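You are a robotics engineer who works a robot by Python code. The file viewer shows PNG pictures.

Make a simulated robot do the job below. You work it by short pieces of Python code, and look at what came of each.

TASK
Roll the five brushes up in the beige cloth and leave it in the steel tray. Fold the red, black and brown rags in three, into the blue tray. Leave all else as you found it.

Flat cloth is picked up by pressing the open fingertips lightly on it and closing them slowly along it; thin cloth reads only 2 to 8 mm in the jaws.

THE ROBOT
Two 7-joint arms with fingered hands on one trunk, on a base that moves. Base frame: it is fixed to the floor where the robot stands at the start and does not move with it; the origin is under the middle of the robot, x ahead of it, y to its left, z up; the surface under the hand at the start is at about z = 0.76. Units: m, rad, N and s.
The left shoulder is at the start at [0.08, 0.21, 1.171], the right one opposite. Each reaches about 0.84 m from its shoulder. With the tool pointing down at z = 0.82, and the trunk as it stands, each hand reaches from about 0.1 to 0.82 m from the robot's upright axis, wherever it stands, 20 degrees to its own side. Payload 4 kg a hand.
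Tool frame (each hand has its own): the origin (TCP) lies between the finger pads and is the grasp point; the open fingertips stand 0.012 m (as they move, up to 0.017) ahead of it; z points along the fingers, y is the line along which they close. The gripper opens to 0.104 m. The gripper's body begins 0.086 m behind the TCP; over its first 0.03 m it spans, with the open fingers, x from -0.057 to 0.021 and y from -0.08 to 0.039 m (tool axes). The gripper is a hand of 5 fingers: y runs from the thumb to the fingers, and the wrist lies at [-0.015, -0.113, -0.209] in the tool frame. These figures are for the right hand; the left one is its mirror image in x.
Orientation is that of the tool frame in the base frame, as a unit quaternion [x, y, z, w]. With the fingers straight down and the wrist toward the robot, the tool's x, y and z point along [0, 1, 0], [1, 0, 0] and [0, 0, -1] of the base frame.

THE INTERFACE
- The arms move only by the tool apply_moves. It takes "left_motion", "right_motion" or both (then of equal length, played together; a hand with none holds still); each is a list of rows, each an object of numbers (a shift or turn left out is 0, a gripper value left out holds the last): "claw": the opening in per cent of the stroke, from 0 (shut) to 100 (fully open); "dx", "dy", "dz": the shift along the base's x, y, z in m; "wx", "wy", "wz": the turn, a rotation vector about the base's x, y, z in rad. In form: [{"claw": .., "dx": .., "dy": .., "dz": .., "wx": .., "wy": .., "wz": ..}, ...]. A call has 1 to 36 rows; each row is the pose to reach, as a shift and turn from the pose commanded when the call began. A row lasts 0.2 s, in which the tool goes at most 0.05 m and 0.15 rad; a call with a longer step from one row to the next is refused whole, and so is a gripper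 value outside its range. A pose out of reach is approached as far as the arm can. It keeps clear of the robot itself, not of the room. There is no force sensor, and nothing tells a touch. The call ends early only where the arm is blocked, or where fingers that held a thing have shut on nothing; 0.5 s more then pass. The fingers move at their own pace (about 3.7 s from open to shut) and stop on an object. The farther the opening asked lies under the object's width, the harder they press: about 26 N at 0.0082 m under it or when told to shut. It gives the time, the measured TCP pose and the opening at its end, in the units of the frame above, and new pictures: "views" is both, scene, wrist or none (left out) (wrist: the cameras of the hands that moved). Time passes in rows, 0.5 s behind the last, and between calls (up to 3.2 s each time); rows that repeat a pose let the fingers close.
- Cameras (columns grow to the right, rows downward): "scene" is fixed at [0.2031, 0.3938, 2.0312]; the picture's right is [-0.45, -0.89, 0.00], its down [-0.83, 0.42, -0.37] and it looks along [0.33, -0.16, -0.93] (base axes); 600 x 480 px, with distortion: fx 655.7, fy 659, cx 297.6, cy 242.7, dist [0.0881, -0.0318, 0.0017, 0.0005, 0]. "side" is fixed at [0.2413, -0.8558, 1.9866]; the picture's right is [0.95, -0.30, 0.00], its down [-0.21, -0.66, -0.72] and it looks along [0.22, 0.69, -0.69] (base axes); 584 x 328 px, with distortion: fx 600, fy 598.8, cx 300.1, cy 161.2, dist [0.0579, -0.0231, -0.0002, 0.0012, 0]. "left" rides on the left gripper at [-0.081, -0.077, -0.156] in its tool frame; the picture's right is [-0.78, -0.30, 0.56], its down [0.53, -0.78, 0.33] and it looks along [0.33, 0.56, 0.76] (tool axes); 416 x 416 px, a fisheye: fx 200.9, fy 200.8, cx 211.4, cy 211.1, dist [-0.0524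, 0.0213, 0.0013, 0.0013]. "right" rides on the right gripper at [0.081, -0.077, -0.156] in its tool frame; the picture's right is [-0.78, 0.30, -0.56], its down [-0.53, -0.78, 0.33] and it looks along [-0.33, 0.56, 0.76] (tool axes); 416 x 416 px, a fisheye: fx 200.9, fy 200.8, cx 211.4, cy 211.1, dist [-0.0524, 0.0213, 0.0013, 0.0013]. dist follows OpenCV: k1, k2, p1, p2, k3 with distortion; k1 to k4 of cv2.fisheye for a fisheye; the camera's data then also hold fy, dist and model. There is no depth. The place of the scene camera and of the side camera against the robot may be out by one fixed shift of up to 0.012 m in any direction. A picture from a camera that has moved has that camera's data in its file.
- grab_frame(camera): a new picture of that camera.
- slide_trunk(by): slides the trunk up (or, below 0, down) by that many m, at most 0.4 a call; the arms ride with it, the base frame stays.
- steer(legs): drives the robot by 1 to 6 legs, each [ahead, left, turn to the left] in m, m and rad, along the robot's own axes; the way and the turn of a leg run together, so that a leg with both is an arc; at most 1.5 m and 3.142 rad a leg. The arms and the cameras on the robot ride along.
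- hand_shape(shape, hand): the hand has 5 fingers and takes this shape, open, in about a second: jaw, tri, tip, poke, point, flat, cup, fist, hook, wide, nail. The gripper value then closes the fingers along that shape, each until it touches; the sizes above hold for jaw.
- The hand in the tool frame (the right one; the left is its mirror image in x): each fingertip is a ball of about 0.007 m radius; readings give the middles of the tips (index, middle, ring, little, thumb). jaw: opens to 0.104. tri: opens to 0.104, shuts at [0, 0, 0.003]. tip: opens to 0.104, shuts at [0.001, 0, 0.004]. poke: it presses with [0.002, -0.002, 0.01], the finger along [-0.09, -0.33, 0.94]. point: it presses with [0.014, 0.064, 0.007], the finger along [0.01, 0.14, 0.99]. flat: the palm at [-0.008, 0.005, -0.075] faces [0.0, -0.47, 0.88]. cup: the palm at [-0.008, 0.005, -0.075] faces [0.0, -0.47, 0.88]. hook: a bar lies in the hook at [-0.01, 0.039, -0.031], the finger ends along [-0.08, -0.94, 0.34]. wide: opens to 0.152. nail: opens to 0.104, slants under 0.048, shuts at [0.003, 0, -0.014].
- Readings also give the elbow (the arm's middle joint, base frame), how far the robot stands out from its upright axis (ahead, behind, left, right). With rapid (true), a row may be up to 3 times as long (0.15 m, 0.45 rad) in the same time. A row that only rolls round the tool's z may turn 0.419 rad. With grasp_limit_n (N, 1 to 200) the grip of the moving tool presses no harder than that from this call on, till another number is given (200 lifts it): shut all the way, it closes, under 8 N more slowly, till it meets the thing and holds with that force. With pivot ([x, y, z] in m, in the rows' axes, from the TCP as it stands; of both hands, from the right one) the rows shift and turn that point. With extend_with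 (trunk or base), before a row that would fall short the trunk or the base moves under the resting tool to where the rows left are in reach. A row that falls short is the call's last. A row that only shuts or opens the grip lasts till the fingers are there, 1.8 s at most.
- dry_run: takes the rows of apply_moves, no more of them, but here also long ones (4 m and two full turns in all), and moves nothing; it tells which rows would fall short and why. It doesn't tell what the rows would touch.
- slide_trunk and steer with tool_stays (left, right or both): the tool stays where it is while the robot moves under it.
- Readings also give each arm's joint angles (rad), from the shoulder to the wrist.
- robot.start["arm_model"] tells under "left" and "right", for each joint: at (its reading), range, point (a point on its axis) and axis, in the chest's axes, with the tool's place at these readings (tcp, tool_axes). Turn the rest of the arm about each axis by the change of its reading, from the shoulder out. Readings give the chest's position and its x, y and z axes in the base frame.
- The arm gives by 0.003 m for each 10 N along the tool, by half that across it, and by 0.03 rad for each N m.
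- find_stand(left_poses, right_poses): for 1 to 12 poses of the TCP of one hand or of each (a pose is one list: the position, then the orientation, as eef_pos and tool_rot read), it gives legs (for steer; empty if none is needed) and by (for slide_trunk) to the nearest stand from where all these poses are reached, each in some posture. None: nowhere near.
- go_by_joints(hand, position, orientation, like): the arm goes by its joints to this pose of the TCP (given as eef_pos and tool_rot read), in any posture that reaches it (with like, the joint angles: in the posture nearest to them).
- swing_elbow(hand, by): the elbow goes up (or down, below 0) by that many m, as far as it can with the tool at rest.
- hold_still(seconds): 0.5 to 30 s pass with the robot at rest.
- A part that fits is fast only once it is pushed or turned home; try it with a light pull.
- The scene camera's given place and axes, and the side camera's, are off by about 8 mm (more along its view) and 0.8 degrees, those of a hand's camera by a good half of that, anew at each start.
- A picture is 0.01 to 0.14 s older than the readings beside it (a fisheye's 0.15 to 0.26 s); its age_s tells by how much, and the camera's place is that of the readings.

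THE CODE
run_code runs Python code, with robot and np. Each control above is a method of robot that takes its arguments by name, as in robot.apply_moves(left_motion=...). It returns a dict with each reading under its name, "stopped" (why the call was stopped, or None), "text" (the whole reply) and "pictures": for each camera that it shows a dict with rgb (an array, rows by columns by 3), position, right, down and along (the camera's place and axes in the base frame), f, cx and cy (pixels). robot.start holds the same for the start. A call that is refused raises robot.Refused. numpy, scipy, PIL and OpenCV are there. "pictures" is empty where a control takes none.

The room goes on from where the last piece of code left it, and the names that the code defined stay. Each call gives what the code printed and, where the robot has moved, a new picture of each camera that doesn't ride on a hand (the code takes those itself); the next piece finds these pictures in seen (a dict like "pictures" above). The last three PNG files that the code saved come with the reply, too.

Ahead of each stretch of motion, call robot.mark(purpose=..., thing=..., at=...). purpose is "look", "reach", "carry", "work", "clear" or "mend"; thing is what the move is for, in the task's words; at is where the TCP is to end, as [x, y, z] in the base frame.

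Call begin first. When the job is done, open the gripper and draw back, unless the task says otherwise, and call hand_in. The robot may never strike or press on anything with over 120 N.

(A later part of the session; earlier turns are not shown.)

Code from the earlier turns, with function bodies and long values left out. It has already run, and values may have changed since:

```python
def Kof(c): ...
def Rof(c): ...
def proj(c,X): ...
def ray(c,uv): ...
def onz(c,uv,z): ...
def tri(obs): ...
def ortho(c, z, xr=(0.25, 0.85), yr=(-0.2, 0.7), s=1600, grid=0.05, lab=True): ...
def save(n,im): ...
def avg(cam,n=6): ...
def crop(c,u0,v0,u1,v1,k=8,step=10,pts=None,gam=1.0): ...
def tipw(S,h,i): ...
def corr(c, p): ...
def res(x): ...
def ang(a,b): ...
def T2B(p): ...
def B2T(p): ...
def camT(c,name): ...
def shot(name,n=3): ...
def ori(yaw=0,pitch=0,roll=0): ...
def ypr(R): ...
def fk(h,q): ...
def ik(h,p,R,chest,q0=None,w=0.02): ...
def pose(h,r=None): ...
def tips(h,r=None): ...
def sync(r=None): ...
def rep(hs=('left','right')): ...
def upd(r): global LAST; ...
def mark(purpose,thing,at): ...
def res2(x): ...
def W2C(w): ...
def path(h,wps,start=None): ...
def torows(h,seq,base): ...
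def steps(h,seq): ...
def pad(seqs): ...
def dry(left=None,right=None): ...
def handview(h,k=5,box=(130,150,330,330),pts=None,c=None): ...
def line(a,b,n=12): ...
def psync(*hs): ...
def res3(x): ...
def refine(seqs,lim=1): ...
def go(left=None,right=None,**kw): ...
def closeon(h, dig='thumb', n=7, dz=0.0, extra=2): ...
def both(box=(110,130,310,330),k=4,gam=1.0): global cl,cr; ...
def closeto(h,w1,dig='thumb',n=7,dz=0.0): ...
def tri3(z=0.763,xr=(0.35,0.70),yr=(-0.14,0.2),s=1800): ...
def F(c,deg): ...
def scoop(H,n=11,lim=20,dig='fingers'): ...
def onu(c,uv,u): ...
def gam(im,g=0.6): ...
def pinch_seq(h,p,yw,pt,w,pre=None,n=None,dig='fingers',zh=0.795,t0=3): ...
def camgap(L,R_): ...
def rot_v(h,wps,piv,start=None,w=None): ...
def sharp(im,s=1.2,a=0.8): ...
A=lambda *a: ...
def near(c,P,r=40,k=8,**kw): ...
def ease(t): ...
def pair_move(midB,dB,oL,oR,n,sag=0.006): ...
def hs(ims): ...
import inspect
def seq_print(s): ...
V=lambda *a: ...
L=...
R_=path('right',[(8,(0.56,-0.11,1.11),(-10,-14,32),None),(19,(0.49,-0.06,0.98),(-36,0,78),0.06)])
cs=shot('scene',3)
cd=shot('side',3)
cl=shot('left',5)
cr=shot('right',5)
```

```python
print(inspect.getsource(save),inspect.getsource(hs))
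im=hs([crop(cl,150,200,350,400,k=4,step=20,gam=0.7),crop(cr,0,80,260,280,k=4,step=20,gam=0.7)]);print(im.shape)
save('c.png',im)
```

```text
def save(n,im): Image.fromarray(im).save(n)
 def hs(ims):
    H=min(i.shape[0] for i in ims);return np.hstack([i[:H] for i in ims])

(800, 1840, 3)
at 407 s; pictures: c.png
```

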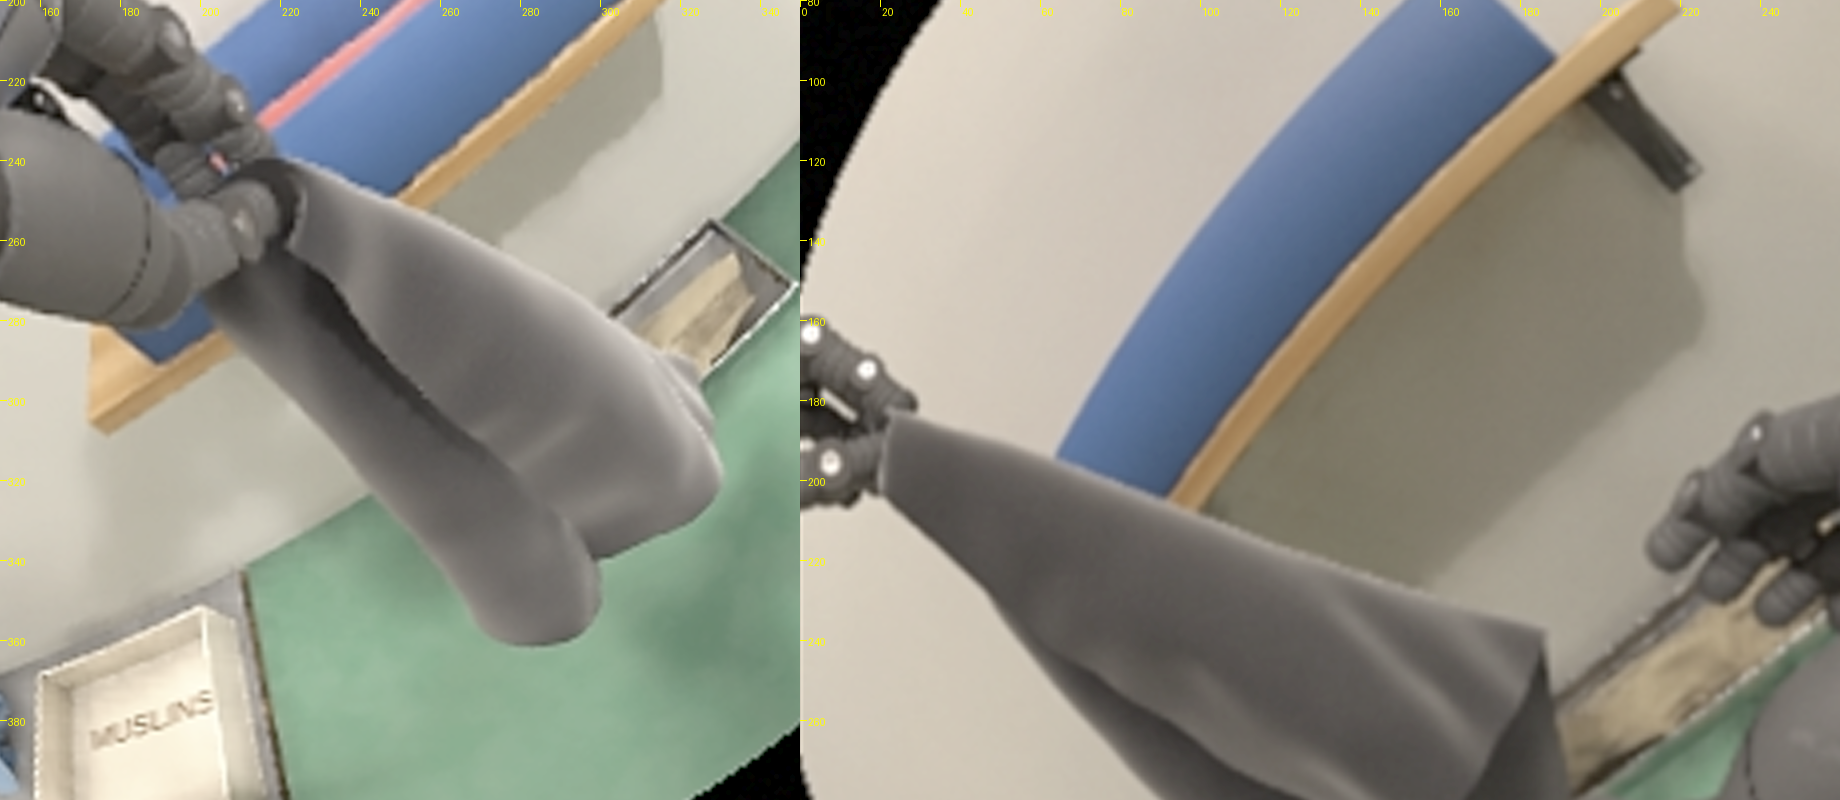

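```python
save('a.png',crop(cr,0,160,260,400,k=5,step=20,gam=0.65))
save('b.png',crop(cl,190,220,350,380,k=7,step=10,gam=0.65))
```

```text
at 407 s; pictures: a.png, b.png
```

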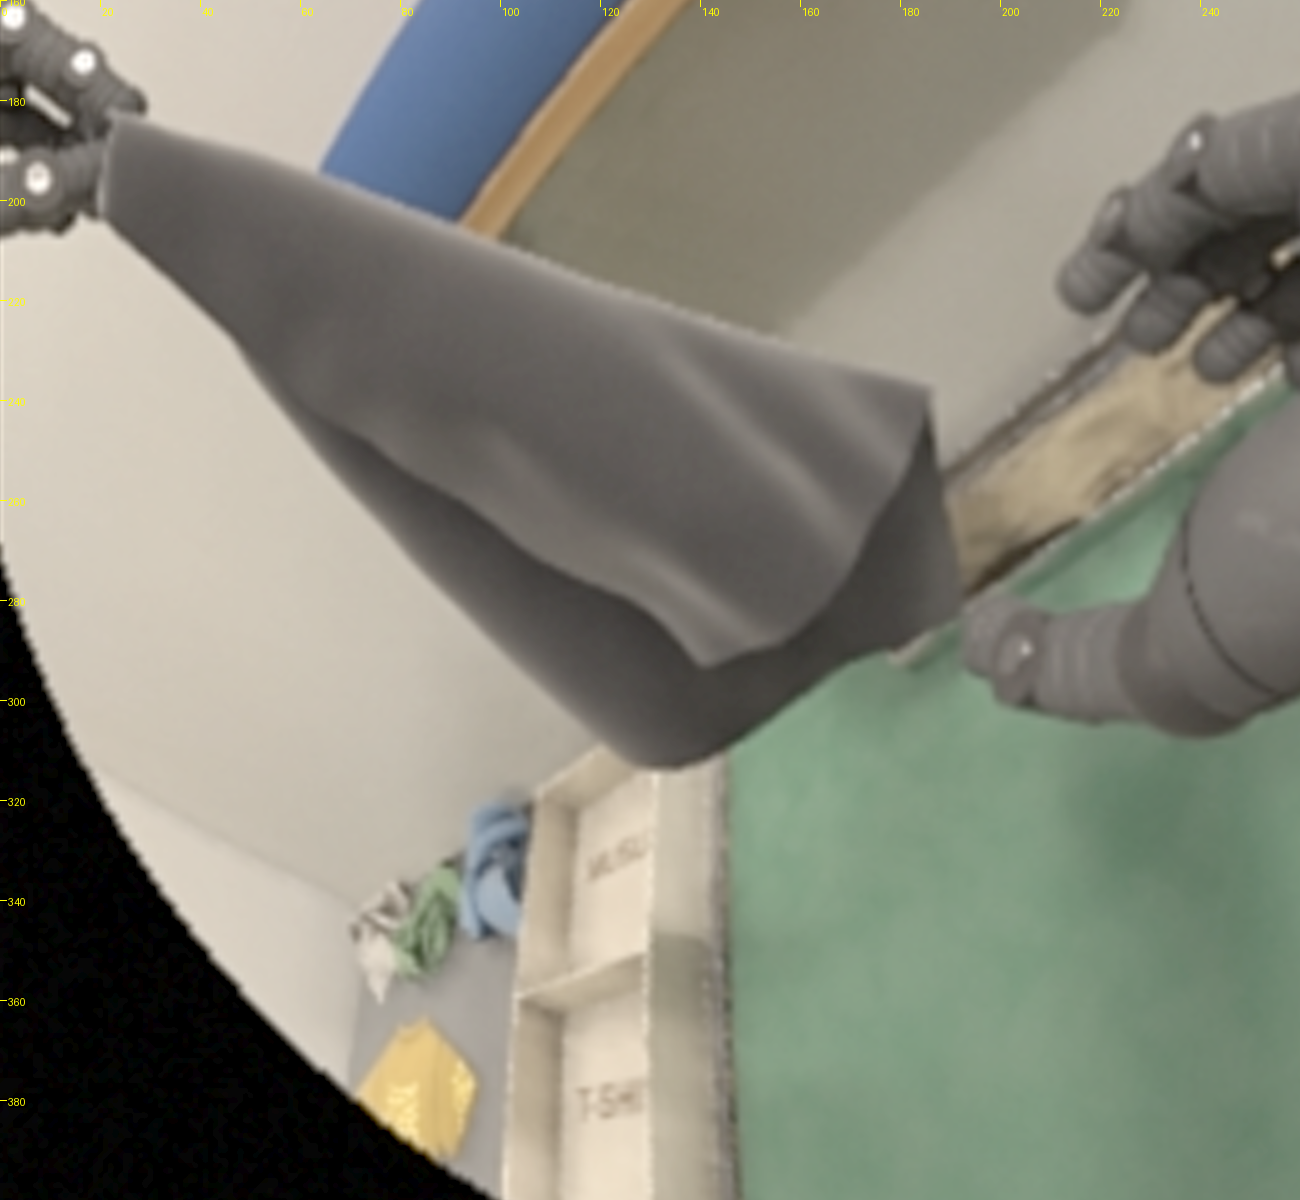

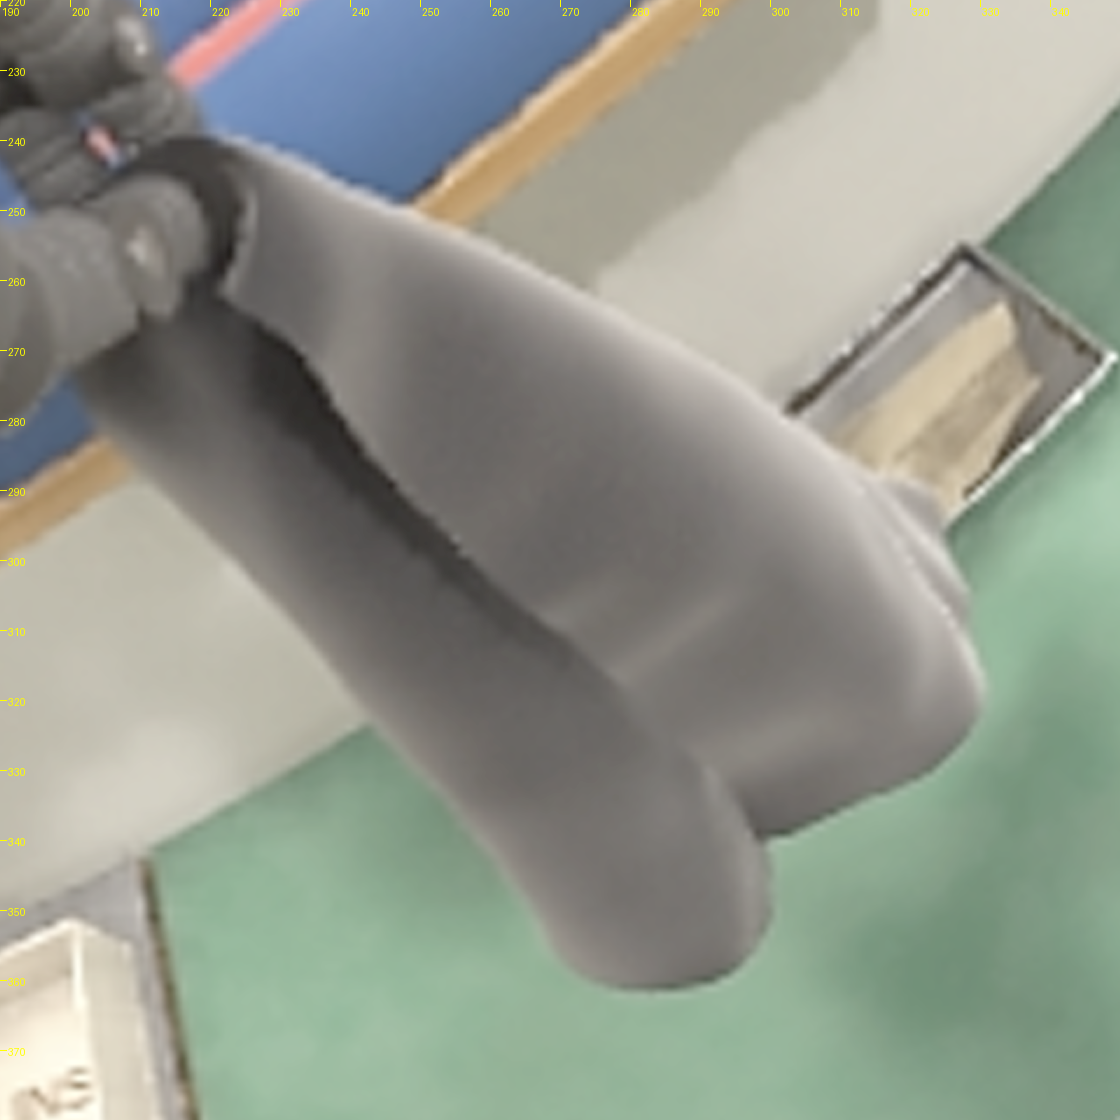

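```python
print('corner',tri([(cr,A(141.3,293.2)),(cl,A(298,340))]))
print('far vertex',tri([(cr,A(186,237.5)),(cd,A(330,143))]))
print('bottom',tri([(cr,A(192.5,282)),(cd,A(319,147.5))]))
# lower edge of the lobe: match along epipolar lines
edge_r=np.array([(141.3,293.2),(147,291.5),(153,290),(158,288),(163,283),(168,276),(172,268),(177,259),(182,249),(186,237.5)])
edge_l=np.array([(298,340),(304,338.3),(310,335.5),(316,333),(322,330.5),(326,327.5),(329.5,323),(330.5,318),(329,313),(328.5,307),(326,300),(323,292)])
from scipy.interpolate import interp1d
el=interp1d(np.arange(len(edge_l)),edge_l,axis=0)(np.linspace(0,len(edge_l)-1,120))
for e in edge_r:
    best=min(((max(tri([(cr,A(*e)),(cl,A(*q))])[1]),i) for i,q in enumerate(el)))
    X,er=tri([(cr,A(*e)),(cl,A(*el[best[1]]))]);print(e,np.round(el[best[1]],1),np.round(X,4),er,'cd',np.round(proj(cd,X[None])[0],1),'cs',np.round(proj(cs,X[None])[0],1))
print('left lobe',tri([(cr,A(134,313.5)),(cl,A(284,361))]))
```

```text
corner (array([0.5259, 0.083 , 0.9681]), [0.0003, 0.0003])
far vertex (array([0.6065, 0.0057, 0.9431]), [0.0006, 0.0006])
bottom (array([0.5882, 0.0649, 0.8733]), [0.0015, 0.0015])
[141.3 293.2] [300.8 339.2] [0.5223 0.0783 0.971 ] [0.0, 0.0] cd [293.7 119.3] cs [248.  263.6]
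[147.  291.5] [308.5 336.2] [0.5191 0.0655 0.9698] [0.0001, 0.0001] cd [293.1 123. ] cs [255.7 263.6]
[153. 290.] [315.2 333.3] [0.517  0.0546 0.9675] [0.0, 0.0] cd [292.7 126.5] cs [262.2 263.5]
[158. 288.] [322.6 330. ] [0.5129 0.0421 0.9685] [0.0, 0.0] cd [291.7 129.5] cs [269.8 263.5]
[163. 283.] [328.2 324.6] [0.5138 0.0304 0.9695] [0.0001, 0.0001] cd [292.6 132.2] cs [276.2 260.9]
[168. 276.] [330.3 318.8] [0.5211 0.0221 0.9679] [0.0001, 0.0001] cd [295.8 134.6] cs [279.7 256.2]
[172. 268.] [329.  312.7] [0.5341 0.0176 0.9645] [0.0002, 0.0002] cd [301.2 136.4] cs [280.1 249.5]
[177. 259.] [327.9 305.3] [0.5495 0.0111 0.9604] [0.0002, 0.0002] cd [307.5 138.7] cs [281.3 241.5]
[182. 249.] [325.2 297.9] [0.5697 0.0057 0.9543] [0.0001, 0.0001] cd [315.8 141.3] cs [281.1 231.8]
[186.  237.5] [323. 292.] [ 0.5888 -0.0008  0.9507] [0.003, 0.003] cd [323.6 143.4] cs [281.6 222.2]
left lobe (array([0.511 , 0.1216, 0.9559]), [0.0009, 0.0009])
at 407 s; pictures: none, as the robot has not moved
```

```python
print(cr['position'],cl['position'])
for q in [(134,313.5),(145,310),(155,303),(165,295),(171,291.5),(180,290)]:
    print(q,[np.round(onz(cr,A(*q),z)[0],3) for z in (0.97,0.955,0.94)])
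for q in [(284,361),(295,358),(299.5,350),(298,340),(290,328),(278,317)]:
    print('l',q,[np.round(onz(cl,A(*q),z)[0],3) for z in (0.97,0.955,0.94)])
fe_r=np.array([(136,287),(130,282),(120,277),(108,271),(96,262),(80,253),(62,242),(47,228)])
fe_l=np.array([(298,340),(287,328),(275,315),(262,304),(250,293),(241,282),(233,271),(221,262)])
el=interp1d(np.arange(len(fe_l)),fe_l,axis=0)(np.linspace(0,len(fe_l)-1,150))
for e in fe_r:
    best=min(((max(tri([(cr,A(*e)),(cl,A(*q))])[1]),i) for i,q in enumerate(el)))
    X,er=tri([(cr,A(*e)),(cl,A(*el[best[1]]))]);print(e,np.round(el[best[1]],1),np.round(X,4),er)
for yw,rl in [(-15,120),(-15,135),(-25,125),(-30,135)]:
    R=ori(yw,0,rl);print(yw,rl,'z',np.round(R.apply([0,0,1]),2),'y',np.round(R.apply([0,1,0]),2),'wrist',np.round(V(0.521,0.066,0.987)+R.apply([-0.015,-0.113,-0.209]),3))
    dry(None,path('right',[(12,(0.521,0.066,0.987),(yw,0,rl),0.04)]))
save('a.png',crop(sharp(cr['rgb']),110,230,210,330,k=10,step=10,gam=0.5))
```

```text
[ 0.3526 -0.123   1.0947] [0.3727 0.0364 1.2755]
(134, 313.5) [array([0.496, 0.097, 0.97 ]), array([0.513, 0.123, 0.955]), array([0.53, 0.15, 0.94])]
(145, 310) [array([0.49 , 0.068, 0.97 ]), array([0.506, 0.092, 0.955]), array([0.523, 0.115, 0.94 ])]
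(155, 303) [array([0.491, 0.046, 0.97 ]), array([0.507, 0.067, 0.955]), array([0.524, 0.087, 0.94 ])]
(165, 295) [array([0.492, 0.027, 0.97 ]), array([0.509, 0.045, 0.955]), array([0.526, 0.063, 0.94 ])]
(171, 291.5) [array([0.492, 0.016, 0.97 ]), array([0.508, 0.032, 0.955]), array([0.525, 0.049, 0.94 ])]
(180, 290) [array([0.485, 0.001, 0.97 ]), array([0.501, 0.016, 0.955]), array([0.517, 0.031, 0.94 ])]
l (284, 361) [array([0.504, 0.118, 0.97 ]), array([0.511, 0.122, 0.955]), array([0.517, 0.126, 0.94 ])]
l (295, 358) [array([0.498, 0.1  , 0.97 ]), array([0.504, 0.104, 0.955]), array([0.511, 0.107, 0.94 ])]
l (299.5, 350) [array([0.507, 0.088, 0.97 ]), array([0.513, 0.091, 0.955]), array([0.52 , 0.094, 0.94 ])]
l (298, 340) [array([0.525, 0.083, 0.97 ]), array([0.532, 0.085, 0.955]), array([0.54 , 0.087, 0.94 ])]
l (290, 328) [array([0.555, 0.085, 0.97 ]), array([0.564, 0.087, 0.955]), array([0.573, 0.089, 0.94 ])]
l (278, 317) [array([0.592, 0.094, 0.97 ]), array([0.602, 0.096, 0.955]), array([0.613, 0.099, 0.94 ])]
[136 287] [293.9 335.5] [0.5332 0.0838 0.9775] [0.0001, 0.0001]
[130 282] [290.8 332.1] [0.5363 0.0837 0.9884] [0.0001, 0.0001]
[120 277] [287.7 328.7] [0.5346 0.0825 1.0061] [0.0002, 0.0002]
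[108 271] [284.3 325.1] [0.5313 0.0807 1.0265] [0.0002, 0.0002]
[ 96 262] [278.7 319. ] [0.5327 0.0797 1.0469] [0.0001, 0.0001]
[ 80 253] [272.9 313.2] [0.5285 0.0778 1.0721] [0.0, 0.0]
[ 62 242] [263.7 305.5] [0.5252 0.0773 1.0998] [0.0001, 0.0001]
[ 47 228] [249.6 292.6] [0.5297 0.0786 1.1266] [0.0, 0.0]
-15 120 z [0.22 0.84 0.5 ] y [ 0.97 -0.26 -0.  ] wrist [ 0.367 -0.072  0.87 ]
{'right': array([0.016, 0.101])} 12
every row is in reach
right fingertips at the last pose, as now bent (base frame): [[0.612, 0.253, 0.995], [0.615, 0.261, 0.98], [0.617, 0.265, 0.964], [0.618, 0.262, 0.945], [0.545, 0.287, 0.99]]
-15 135 z [0.18 0.68 0.71] y [ 0.97 -0.26 -0.  ] wrist [ 0.376 -0.037  0.829]
{'right': array([0.016, 0.131])} 12
right hand would fall short: row 11, 12 (row 11: joint 1 at its end (1 is at the shoulder); short by 0.005 m and 0.052 rad; another posture of the arm reaches the last pose; with extend_with the robot looks for a place from which the rows are in reach)
right fingertips at the last pose, as now bent (base frame): [[0.611, 0.251, 0.995], [0.616, 0.262, 0.983], [0.62, 0.27, 0.968], [0.623, 0.272, 0.949], [0.545, 0.286, 0.99]]
-25 125 z [0.35 0.74 0.57] y [ 0.91 -0.42  0.  ] wrist [ 0.35  -0.034  0.855]
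{'right': array([0.016, 0.104])} 12
every row is in reach
right fingertips at the last pose, as now bent (base frame): [[0.608, 0.247, 0.995], [0.614, 0.255, 0.981], [0.618, 0.26, 0.965], [0.618, 0.258, 0.946], [0.548, 0.292, 0.99]]
-30 135 z [0.35 0.61 0.71] y [ 0.87 -0.5  -0.  ] wrist [0.355 0.004 0.829]
{'right': array([0.016, 0.124])} 12
every row is in reach
right fingertips at the last pose, as now bent (base frame): [[0.605, 0.243, 0.995], [0.613, 0.252, 0.983], [0.619, 0.26, 0.968], [0.622, 0.26, 0.949], [0.55, 0.294, 0.99]]
at 407 s; pictures: scene, side, a.png
```

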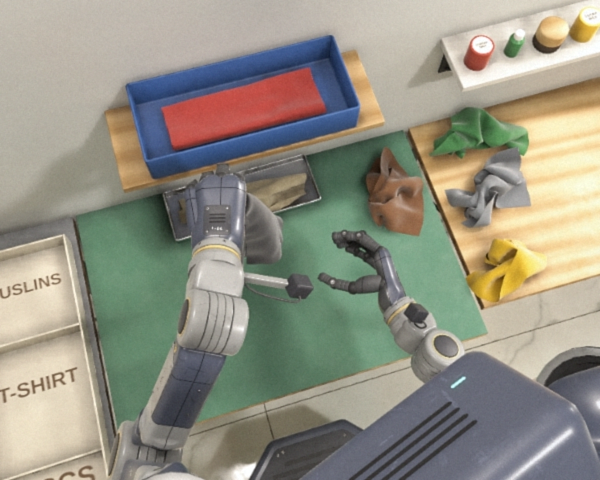

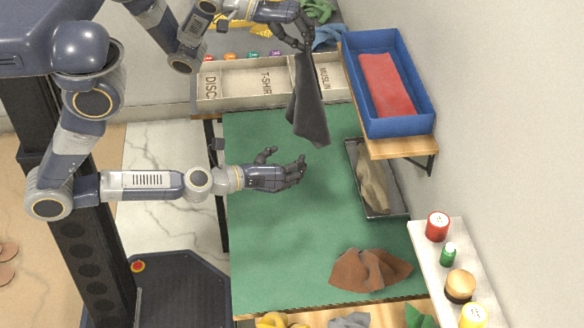

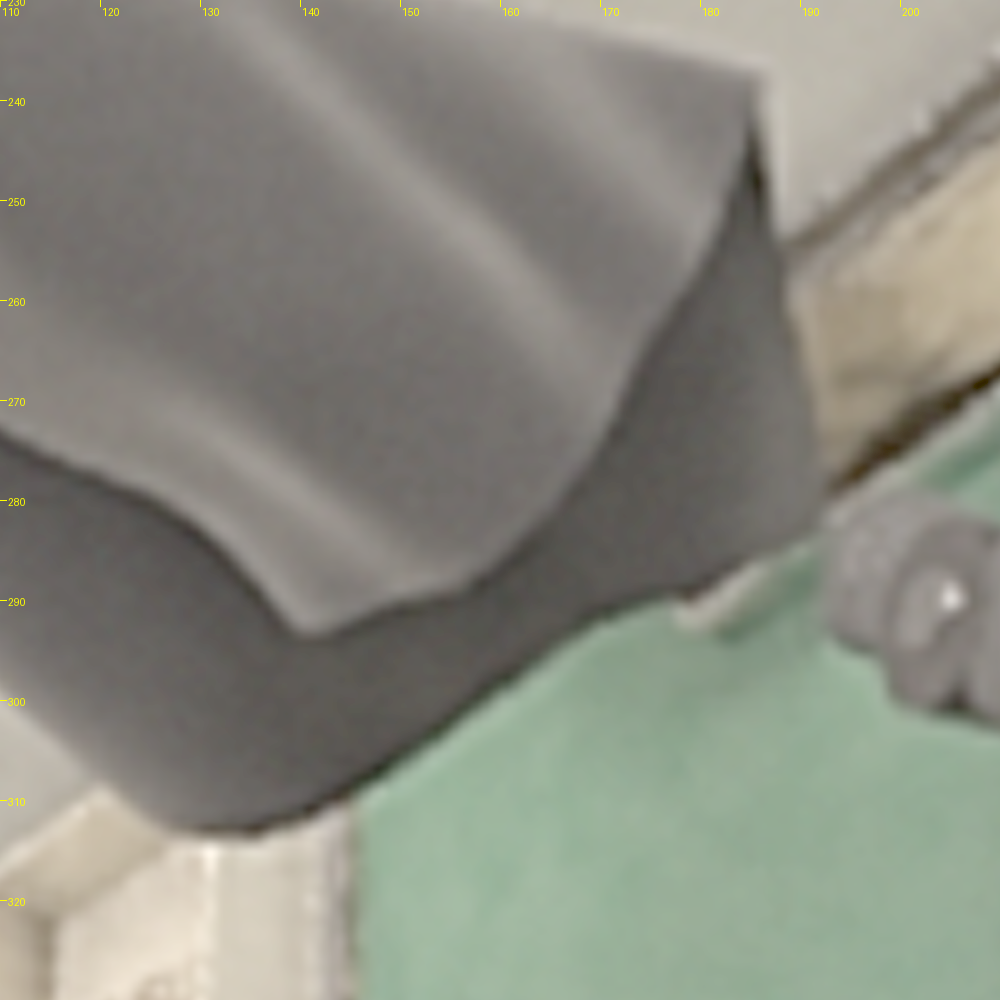

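```python
G=V(0.523,0.069,1.082)
for yw,rl in [(-25,145),(-20,140),(-25,155)]:
    R=ori(yw,0,rl);z=R.apply([0,0,1]);pre=G-0.045*z-V(0,0,0.008)
    L=path('left',[(8,(0.55,0.08,1.29),None,None)])
    R_=path('right',[(7,(0.495,-0.02,0.995),(-30,0,115),None),(13,pre,(yw,0,rl),0.04),(17,G,None,None)])
    print(yw,rl,np.round(pre,3),np.round(pre+R.apply([-0.015,-0.113,-0.209]),3),'cam',np.round(G+R.apply([0.081,-0.077,-0.156]),3));dry(L,R_)
```

```text
-25 145 [0.512 0.046 1.037] [ 0.364 -0.004  0.857] cam [ 0.387 -0.04   1.001]
{'left': array([0.018, 0.   ]), 'right': array([0.017, 0.124])} 17
every row is in reach
left fingertips at the last pose, as now bent (base frame): [[0.614, 0.266, 1.292], [0.621, 0.283, 1.292], [0.621, 0.3, 1.292], [0.623, 0.317, 1.303], [0.604, 0.278, 1.285]]
right fingertips at the last pose, as now bent (base frame): [[0.609, 0.247, 1.09], [0.617, 0.259, 1.08], [0.624, 0.268, 1.067], [0.629, 0.272, 1.048], [0.55, 0.294, 1.085]]
-20 140 [0.513 0.042 1.04 ] [ 0.365 -0.035  0.87 ] cam [ 0.395 -0.057  1.015]
{'left': array([0.018, 0.   ]), 'right': array([0.017, 0.124])} 17
every row is in reach
left fingertips at the last pose, as now bent (base frame): [[0.614, 0.266, 1.292], [0.621, 0.283, 1.292], [0.621, 0.3, 1.292], [0.623, 0.317, 1.303], [0.604, 0.278, 1.285]]
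right fingertips at the last pose, as now bent (base frame): [[0.612, 0.25, 1.09], [0.618, 0.262, 1.079], [0.623, 0.271, 1.065], [0.627, 0.273, 1.046], [0.549, 0.292, 1.085]]
-25 155 [0.515 0.052 1.033] [0.381 0.032 0.837] cam [ 0.394 -0.025  0.975]
{'left': array([0.018, 0.   ]), 'right': array([0.017, 0.155])} 17
right hand would fall short: row 12, 13, 14, 15 (row 12: joint 1 at its end (1 is at the shoulder); short by 0.016 m and 0.105 rad; another posture of the arm reaches the last pose; with extend_with the robot looks for a place from which the rows are in reach)
left fingertips at the last pose, as now bent (base frame): [[0.614, 0.266, 1.292], [0.621, 0.283, 1.292], [0.621, 0.3, 1.292], [0.623, 0.317, 1.303], [0.604, 0.278, 1.285]]
right fingertips at the last pose, as now bent (base frame): [[0.609, 0.246, 1.089], [0.618, 0.259, 1.082], [0.625, 0.27, 1.071], [0.632, 0.276, 1.054], [0.55, 0.294, 1.086]]
at 407 s; pictures: scene, side
```

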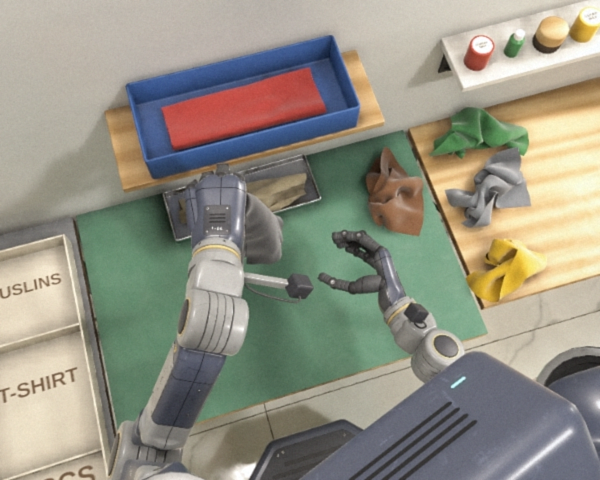

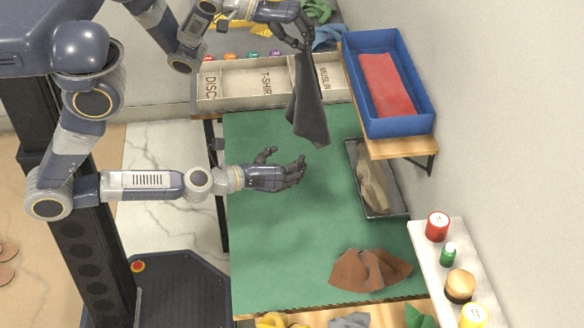

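```python
yw,rl=-20,140
R=ori(yw,0,rl);z=R.apply([0,0,1]);pre=G-0.040*z-V(0,0,0.010)
L=path('left',[(8,(0.55,0.08,1.29),None,None)])
R_=path('right',[(7,(0.495,-0.02,0.995),(-28,0,112),None),(14,pre,(yw,0,rl),0.04)])
mark('reach','black rag, second corner',G)
go(L,R_)
cl=shot('left',3);cr=shot('right',3);cd=shot('side',3)
save('a.png',hs([crop(cl,220,260,370,400,k=6,step=10,gam=0.65),crop(cr,130,170,280,310,k=6,step=10,gam=0.65)]))
```

```text
left [0.5498 0.0798 1.2912] ypr [-15.1 -34.9   0.1] w 0.0028 err [-0.2 -0.2  1.2] q [ 0.21  0.96 -0.62  2.19  0.21 -1.72  0.49] elb [0.37 0.29 1.13]
right [0.5144 0.0456 1.0426] ypr [-20.    0.3 140.1] w 0.0403 err [0.2 0.7 1.2] q [ 1.61 -0.33 -1.64  0.88  2.67 -1.29 -0.87] elb [ 0.12 -0.09  1.03]
wall 12s clock 410.5
at 411 s; pictures: scene, side, a.png
```

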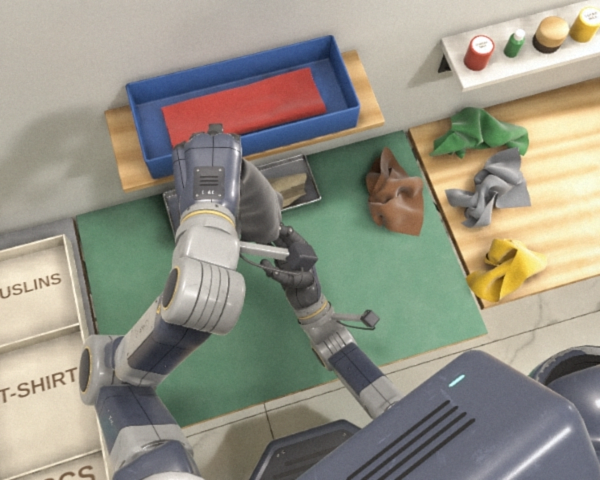

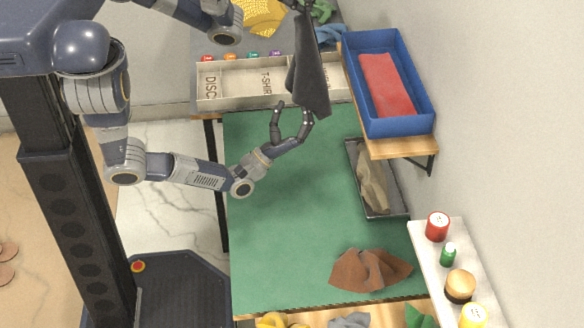

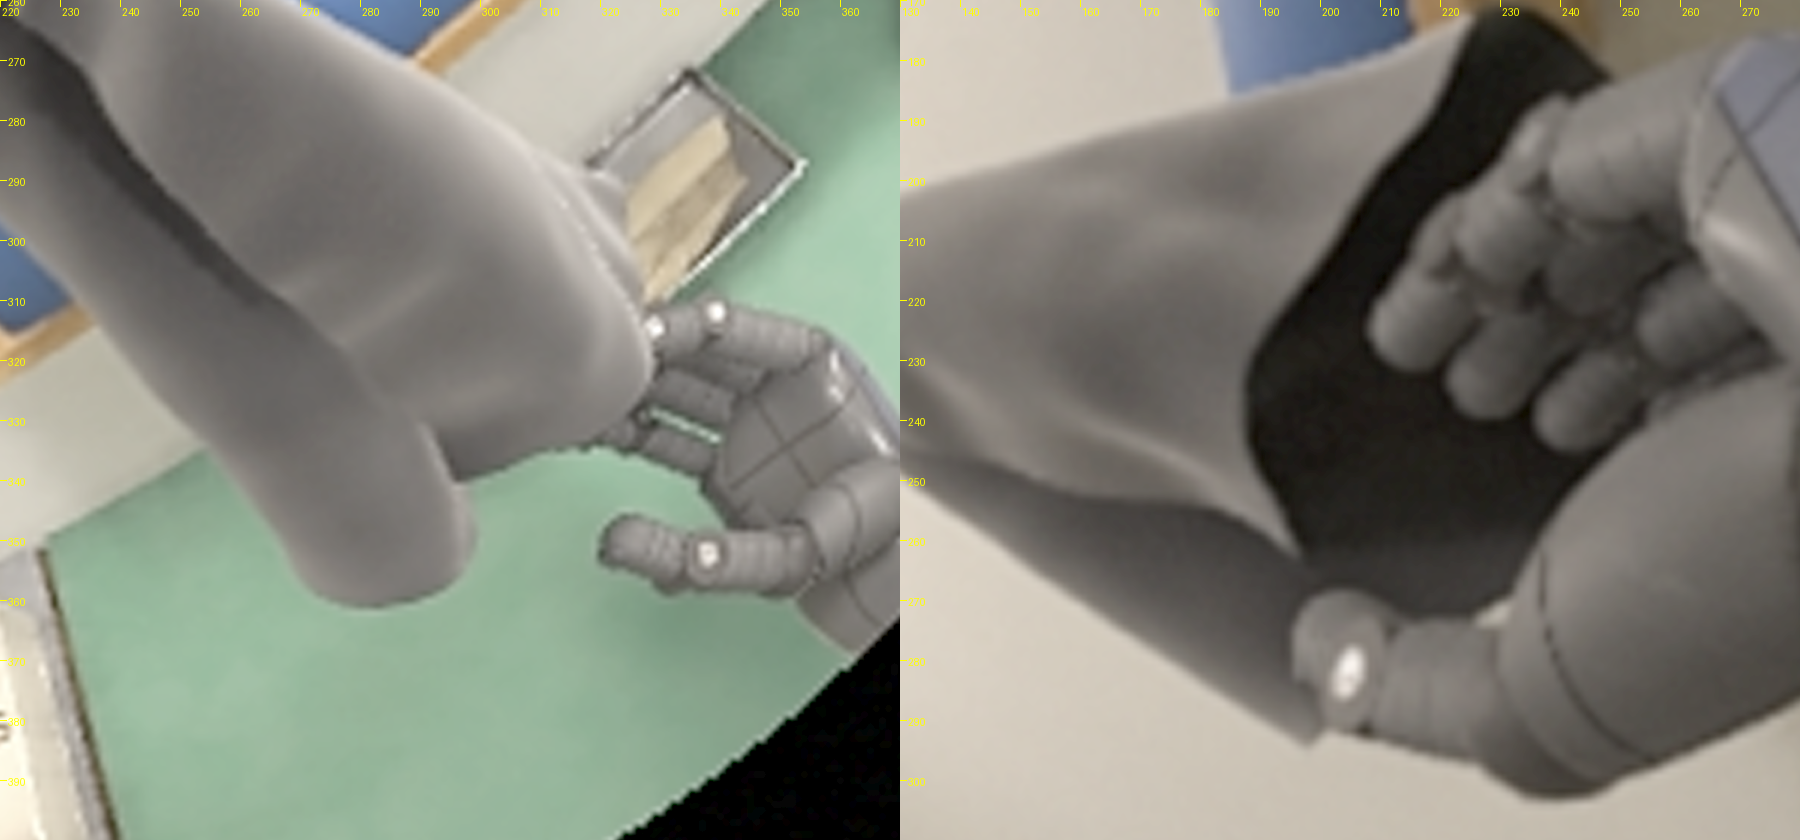

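```python
print('corner',tri([(cr,A(197,263)),(cl,A(295.5,340.3))]))
print('thumb',tri([(cr,A(203,275.5)),(cl,A(324,350.5))]),np.round(tips('right'),4))
edge_r=np.array([(195,258),(191,250),(188,242),(187.5,233),(191,224),(198,215),(205,205)])
edge_l=np.array([(296,340),(302,338.3),(308,335.7),(315,333.7),(321,331),(325,328),(328.3,323),(328.5,318),(327,312),(326,305),(324,298)])
el=interp1d(np.arange(len(edge_l)),edge_l,axis=0)(np.linspace(0,len(edge_l)-1,120))
for e in edge_r:
    best=min(((max(tri([(cr,A(*e)),(cl,A(*q))])[1]),i) for i,q in enumerate(el)))
    X,er=tri([(cr,A(*e)),(cl,A(*el[best[1]]))]);print(e,np.round(el[best[1]],1),np.round(X,4),er)
```

```text
corner (array([0.5263, 0.0843, 1.0735]), [0.0014, 0.0014])
thumb (array([0.4898, 0.0573, 1.046 ]), [0.0016, 0.0016]) [[0.5391 0.0345 1.0489]
 [0.544  0.0467 1.0382]
 [0.5479 0.0563 1.0243]
 [0.5516 0.059  1.0049]
 [0.4879 0.0567 1.0459]]
[195. 258.] [306.1 336.5] [0.521  0.0682 1.0704] [0.0, 0.0]
[191. 250.] [317.2 332.7] [0.5151 0.0506 1.0686] [0.0, 0.0]
[188. 242.] [324.2 328.6] [0.5132 0.0383 1.0683] [0.0001, 0.0001]
[187.5 233. ] [327.6 324. ] [0.5162 0.0297 1.0683] [0.0, 0.0]
[191. 224.] [328.5 319. ] [0.5235 0.024  1.0669] [0.0001, 0.0001]
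[198. 215.] [327.5 314.1] [0.534  0.0202 1.0635] [0.0001, 0.0001]
[205. 205.] [326.5 308.6] [0.5461 0.0156 1.0603] [0.0001, 0.0001]
at 411 s; pictures: none, as the robot has not moved
```

```python
G=V(0.524,0.070,1.083)
R_=path('right',[(2,(0.521,0.062,1.058),None,None),(5,G,None,0.034)])
go(None,R_)
cl=shot('left',3);cr=shot('right',3)
save('a.png',hs([crop(cl,220,260,370,400,k=6,step=10,gam=0.65),crop(cr,130,170,280,310,k=6,step=10,gam=0.65)]))
```

```text
right [0.5243 0.0708 1.0843] ypr [-20.    0.3 140.1] w 0.0341 err [0.3 0.8 1.3] q [ 1.54 -0.46 -1.48  1.02  2.48 -1.19 -0.81] elb [ 0.11 -0.05  1.05]
wall 5s clock 412.2
at 412 s; pictures: scene, side, a.png
```

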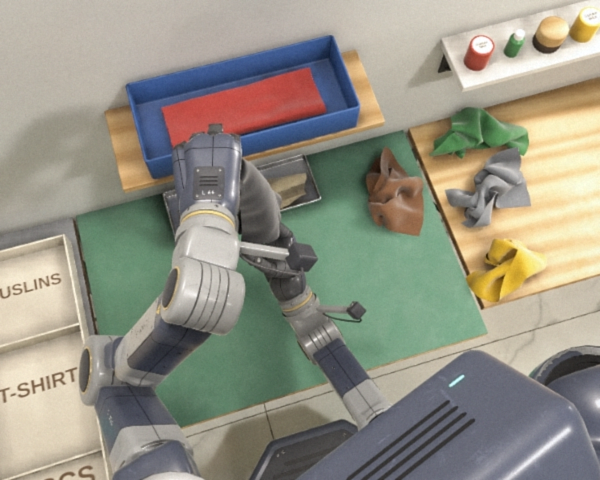

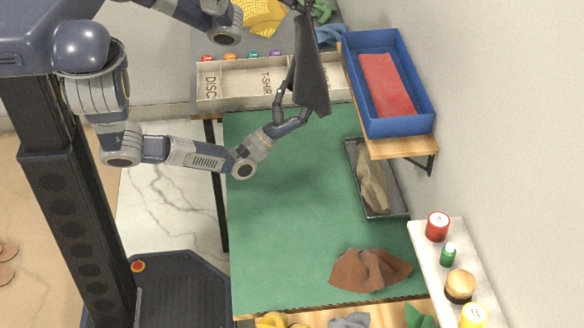

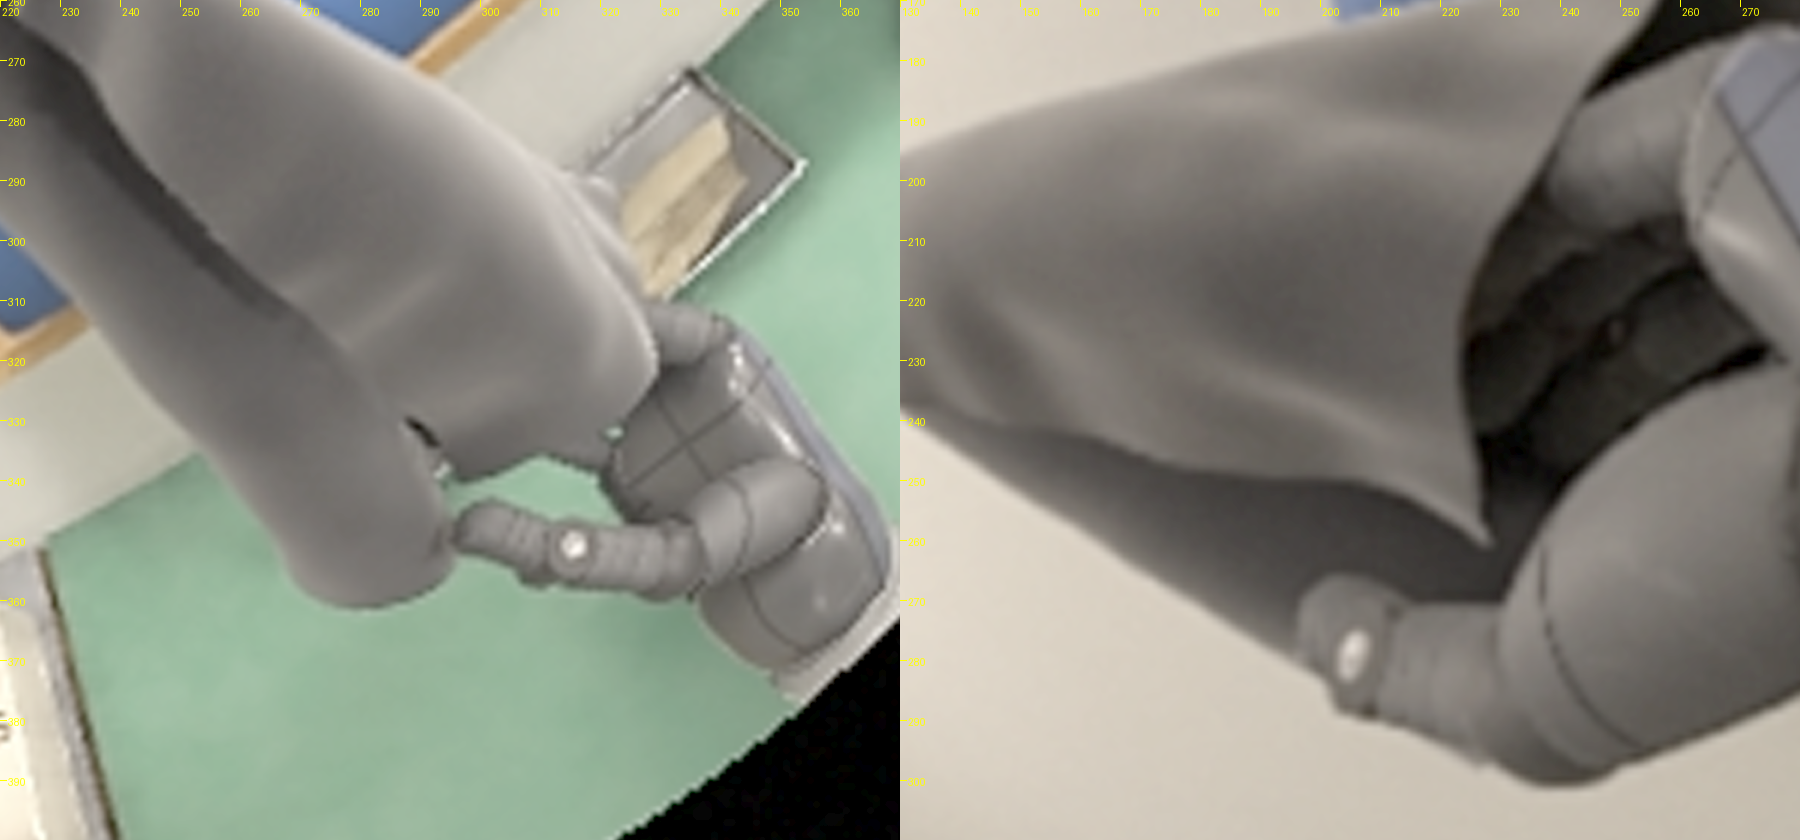

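```python
print('corner',tri([(cr,A(228.5,261)),(cl,A(296,340))]), proj(cr,pose('right')[0][None]))
print('edge',onu(cr,A(210,250.3),0.530),onu(cr,A(225,240),0.520))
R_=path('right',[(2,(0.524,0.065,1.083),None,0.022),(6,None,None,0.0)])
R_+= [R_[-1]]
go(None,R_,grasp_limit_n=10)
cl=shot('left',3);cr=shot('right',3)
save('a.png',hs([crop(cl,220,260,370,400,k=6,step=10,gam=0.65),crop(cr,130,170,280,310,k=6,step=10,gam=0.65)]))
```

```text
corner (array([0.5261, 0.0845, 1.072 ]), [0.0004, 0.0004]) [[214.3706 250.6206]]
edge [0.53   0.077  1.0918] [0.52   0.0519 1.0706]
right [0.5243 0.0658 1.0837] ypr [-20.    0.3 140.1] w 0.0053 err [0.3 0.8 0.7] q [ 1.54 -0.47 -1.45  1.02  2.46 -1.2  -0.79] elb [ 0.11 -0.05  1.05]
wall 11s clock 415.7
at 416 s; pictures: scene, side, a.png
```

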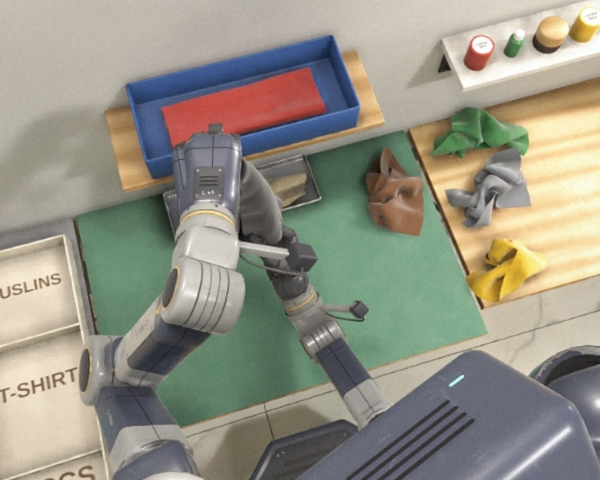

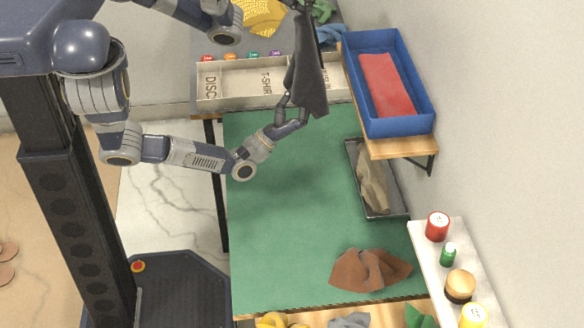

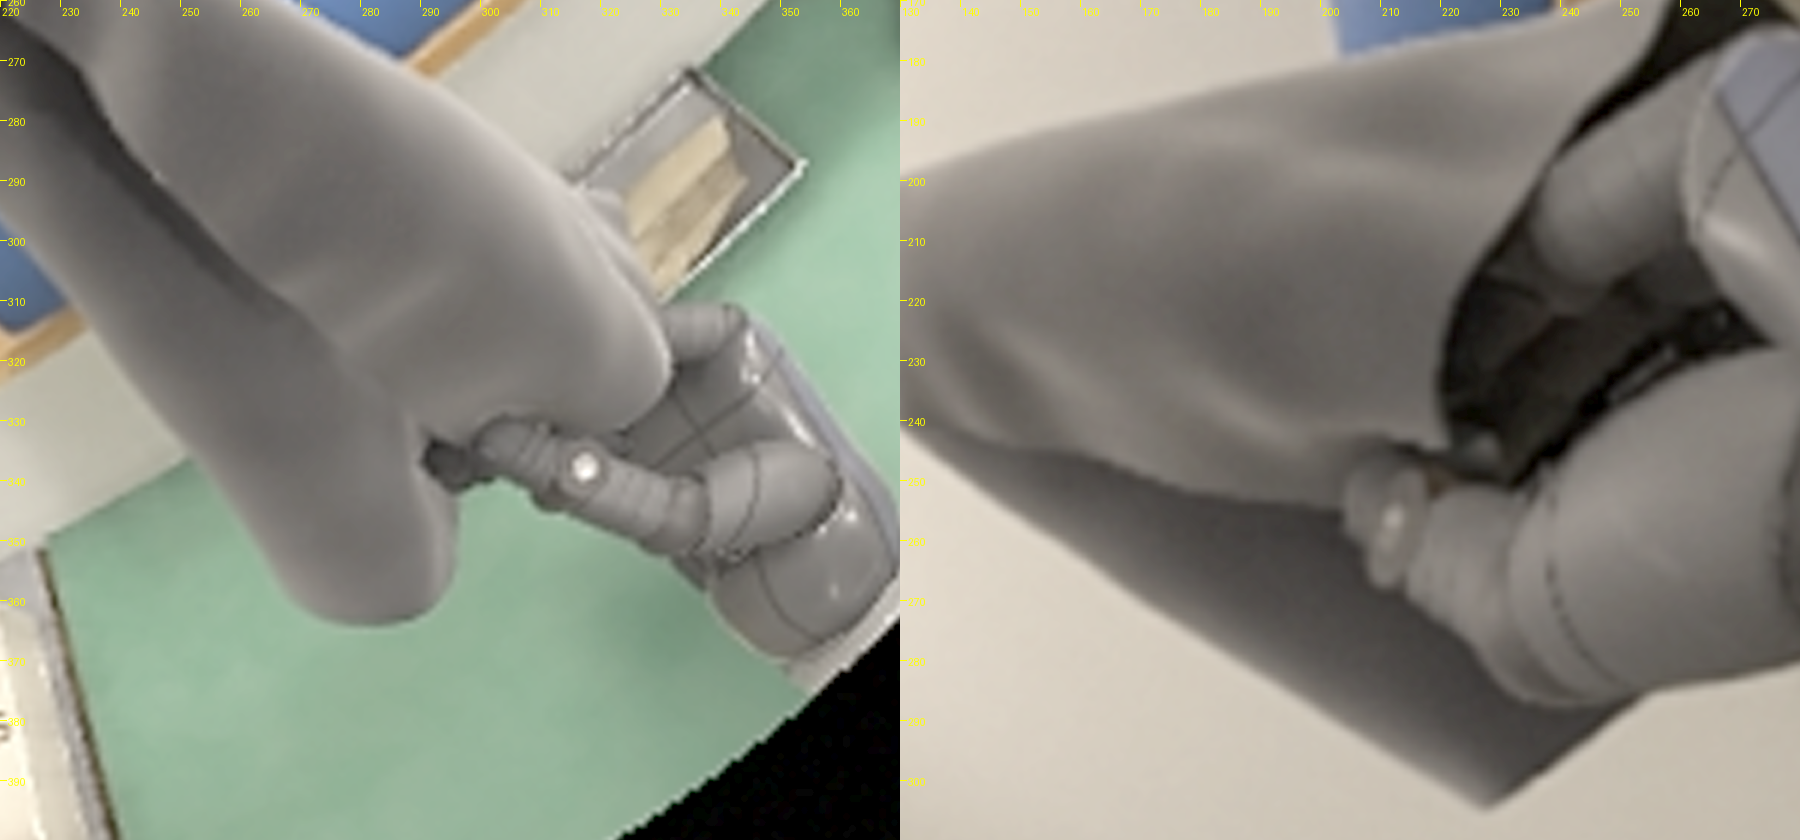

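```python
L,R_=pair_move((0.580,0.025,1.06),(0,0.205,0),(-10,-30),(15,-25,10),24,sag=0.012)
dry(L,R_);print(camgap(L,R_))
for a,b in list(zip(L,R_))[::3]: print(np.round(a[0],3),np.round(b[0],3),np.round(ypr(b[1])),np.round(b[0]+b[1].apply([-0.015,-0.113,-0.209]),3))
```

```text
{'left': array([0.015, 0.008]), 'right': array([0.011, 0.137])} 24
every row is in reach
left fingertips at the last pose, as now bent (base frame): [[0.652, 0.308, 1.061], [0.659, 0.325, 1.062], [0.657, 0.343, 1.062], [0.659, 0.359, 1.073], [0.641, 0.319, 1.056]]
right fingertips at the last pose, as now bent (base frame): [[0.62, 0.124, 1.062], [0.62, 0.107, 1.061], [0.62, 0.09, 1.058], [0.619, 0.074, 1.068], [0.607, 0.117, 1.058]]
0.13796112118084403
[0.55  0.081 1.289] [0.524 0.064 1.083] [-20.  -0. 139.] [ 0.376 -0.015  0.914]
[0.553 0.088 1.278] [0.528 0.05  1.077] [-20.  -4. 131.] [ 0.38  -0.051  0.92 ]
[0.557 0.1   1.253] [0.534 0.025 1.068] [-20. -10. 116.] [ 0.386 -0.114  0.944]
[0.563 0.113 1.217] [ 0.543 -0.004  1.06 ] [-16. -18.  96.] [ 0.394 -0.176  0.992]
[0.569 0.123 1.174] [ 0.554 -0.031  1.056] [ -9. -25.  71.] [ 0.4   -0.213  1.057]
[0.574 0.129 1.13 ] [ 0.564 -0.054  1.056] [  1. -28.  46.] [ 0.404 -0.218  1.121]
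[0.577 0.13  1.091] [ 0.573 -0.069  1.057] [  9. -27.  26.] [ 0.408 -0.2    1.168]
[0.58  0.128 1.065] [ 0.579 -0.076  1.059] [ 14. -25.  13.] [ 0.411 -0.181  1.192]
at 416 s; pictures: scene, side
```

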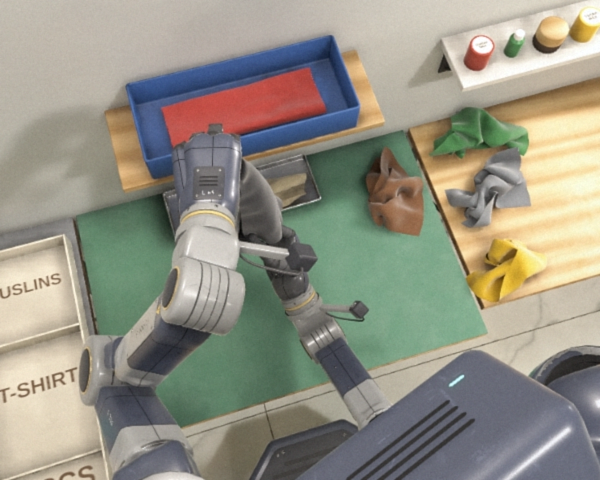

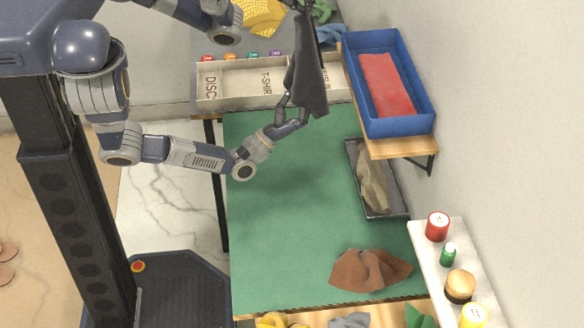

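```python
L,R_=pair_move((0.580,0.025,1.06),(0,0.197,0),(-10,-30),(15,-25,10),24,sag=0.012)
mark('work','black rag',R_[-1][0])
go(L,R_)
cl=shot('left',3);cr=shot('right',3);cd=shot('side',3);cs=shot('scene',3)
save('a.png',hs([crop(cl,170,130,416,400,k=3.6,step=20,gam=0.65),crop(cr,6,130,252,400,k=3.6,step=20,gam=0.65)]))
save('b.png',hs([near(cs,(0.58,0.025,0.98),80,5,step=20,gam=0.7),near(cd,(0.58,0.025,0.98),80,5,step=20,gam=0.7)]))
```

```text
left [0.5796 0.1228 1.0608] ypr [-10. -30.  -0.] w 0.0028 err [-0.4 -0.7  0.8] q [ 0.54  0.1  -0.82  2.02 -0.09 -0.93  0.16] elb [0.14 0.25 1.02]
right [ 0.5803 -0.0738  1.0605] ypr [ 15.  -24.9  10. ] w 0.0031 err [ 0.3 -0.3  0.5] q [ 0.85  0.33 -1.06  1.95  0.4  -1.    0.11] elb [ 0.18 -0.26  1.03]
wall 28s clock 421.4
at 422 s; pictures: scene, side, a.png, b.png
```

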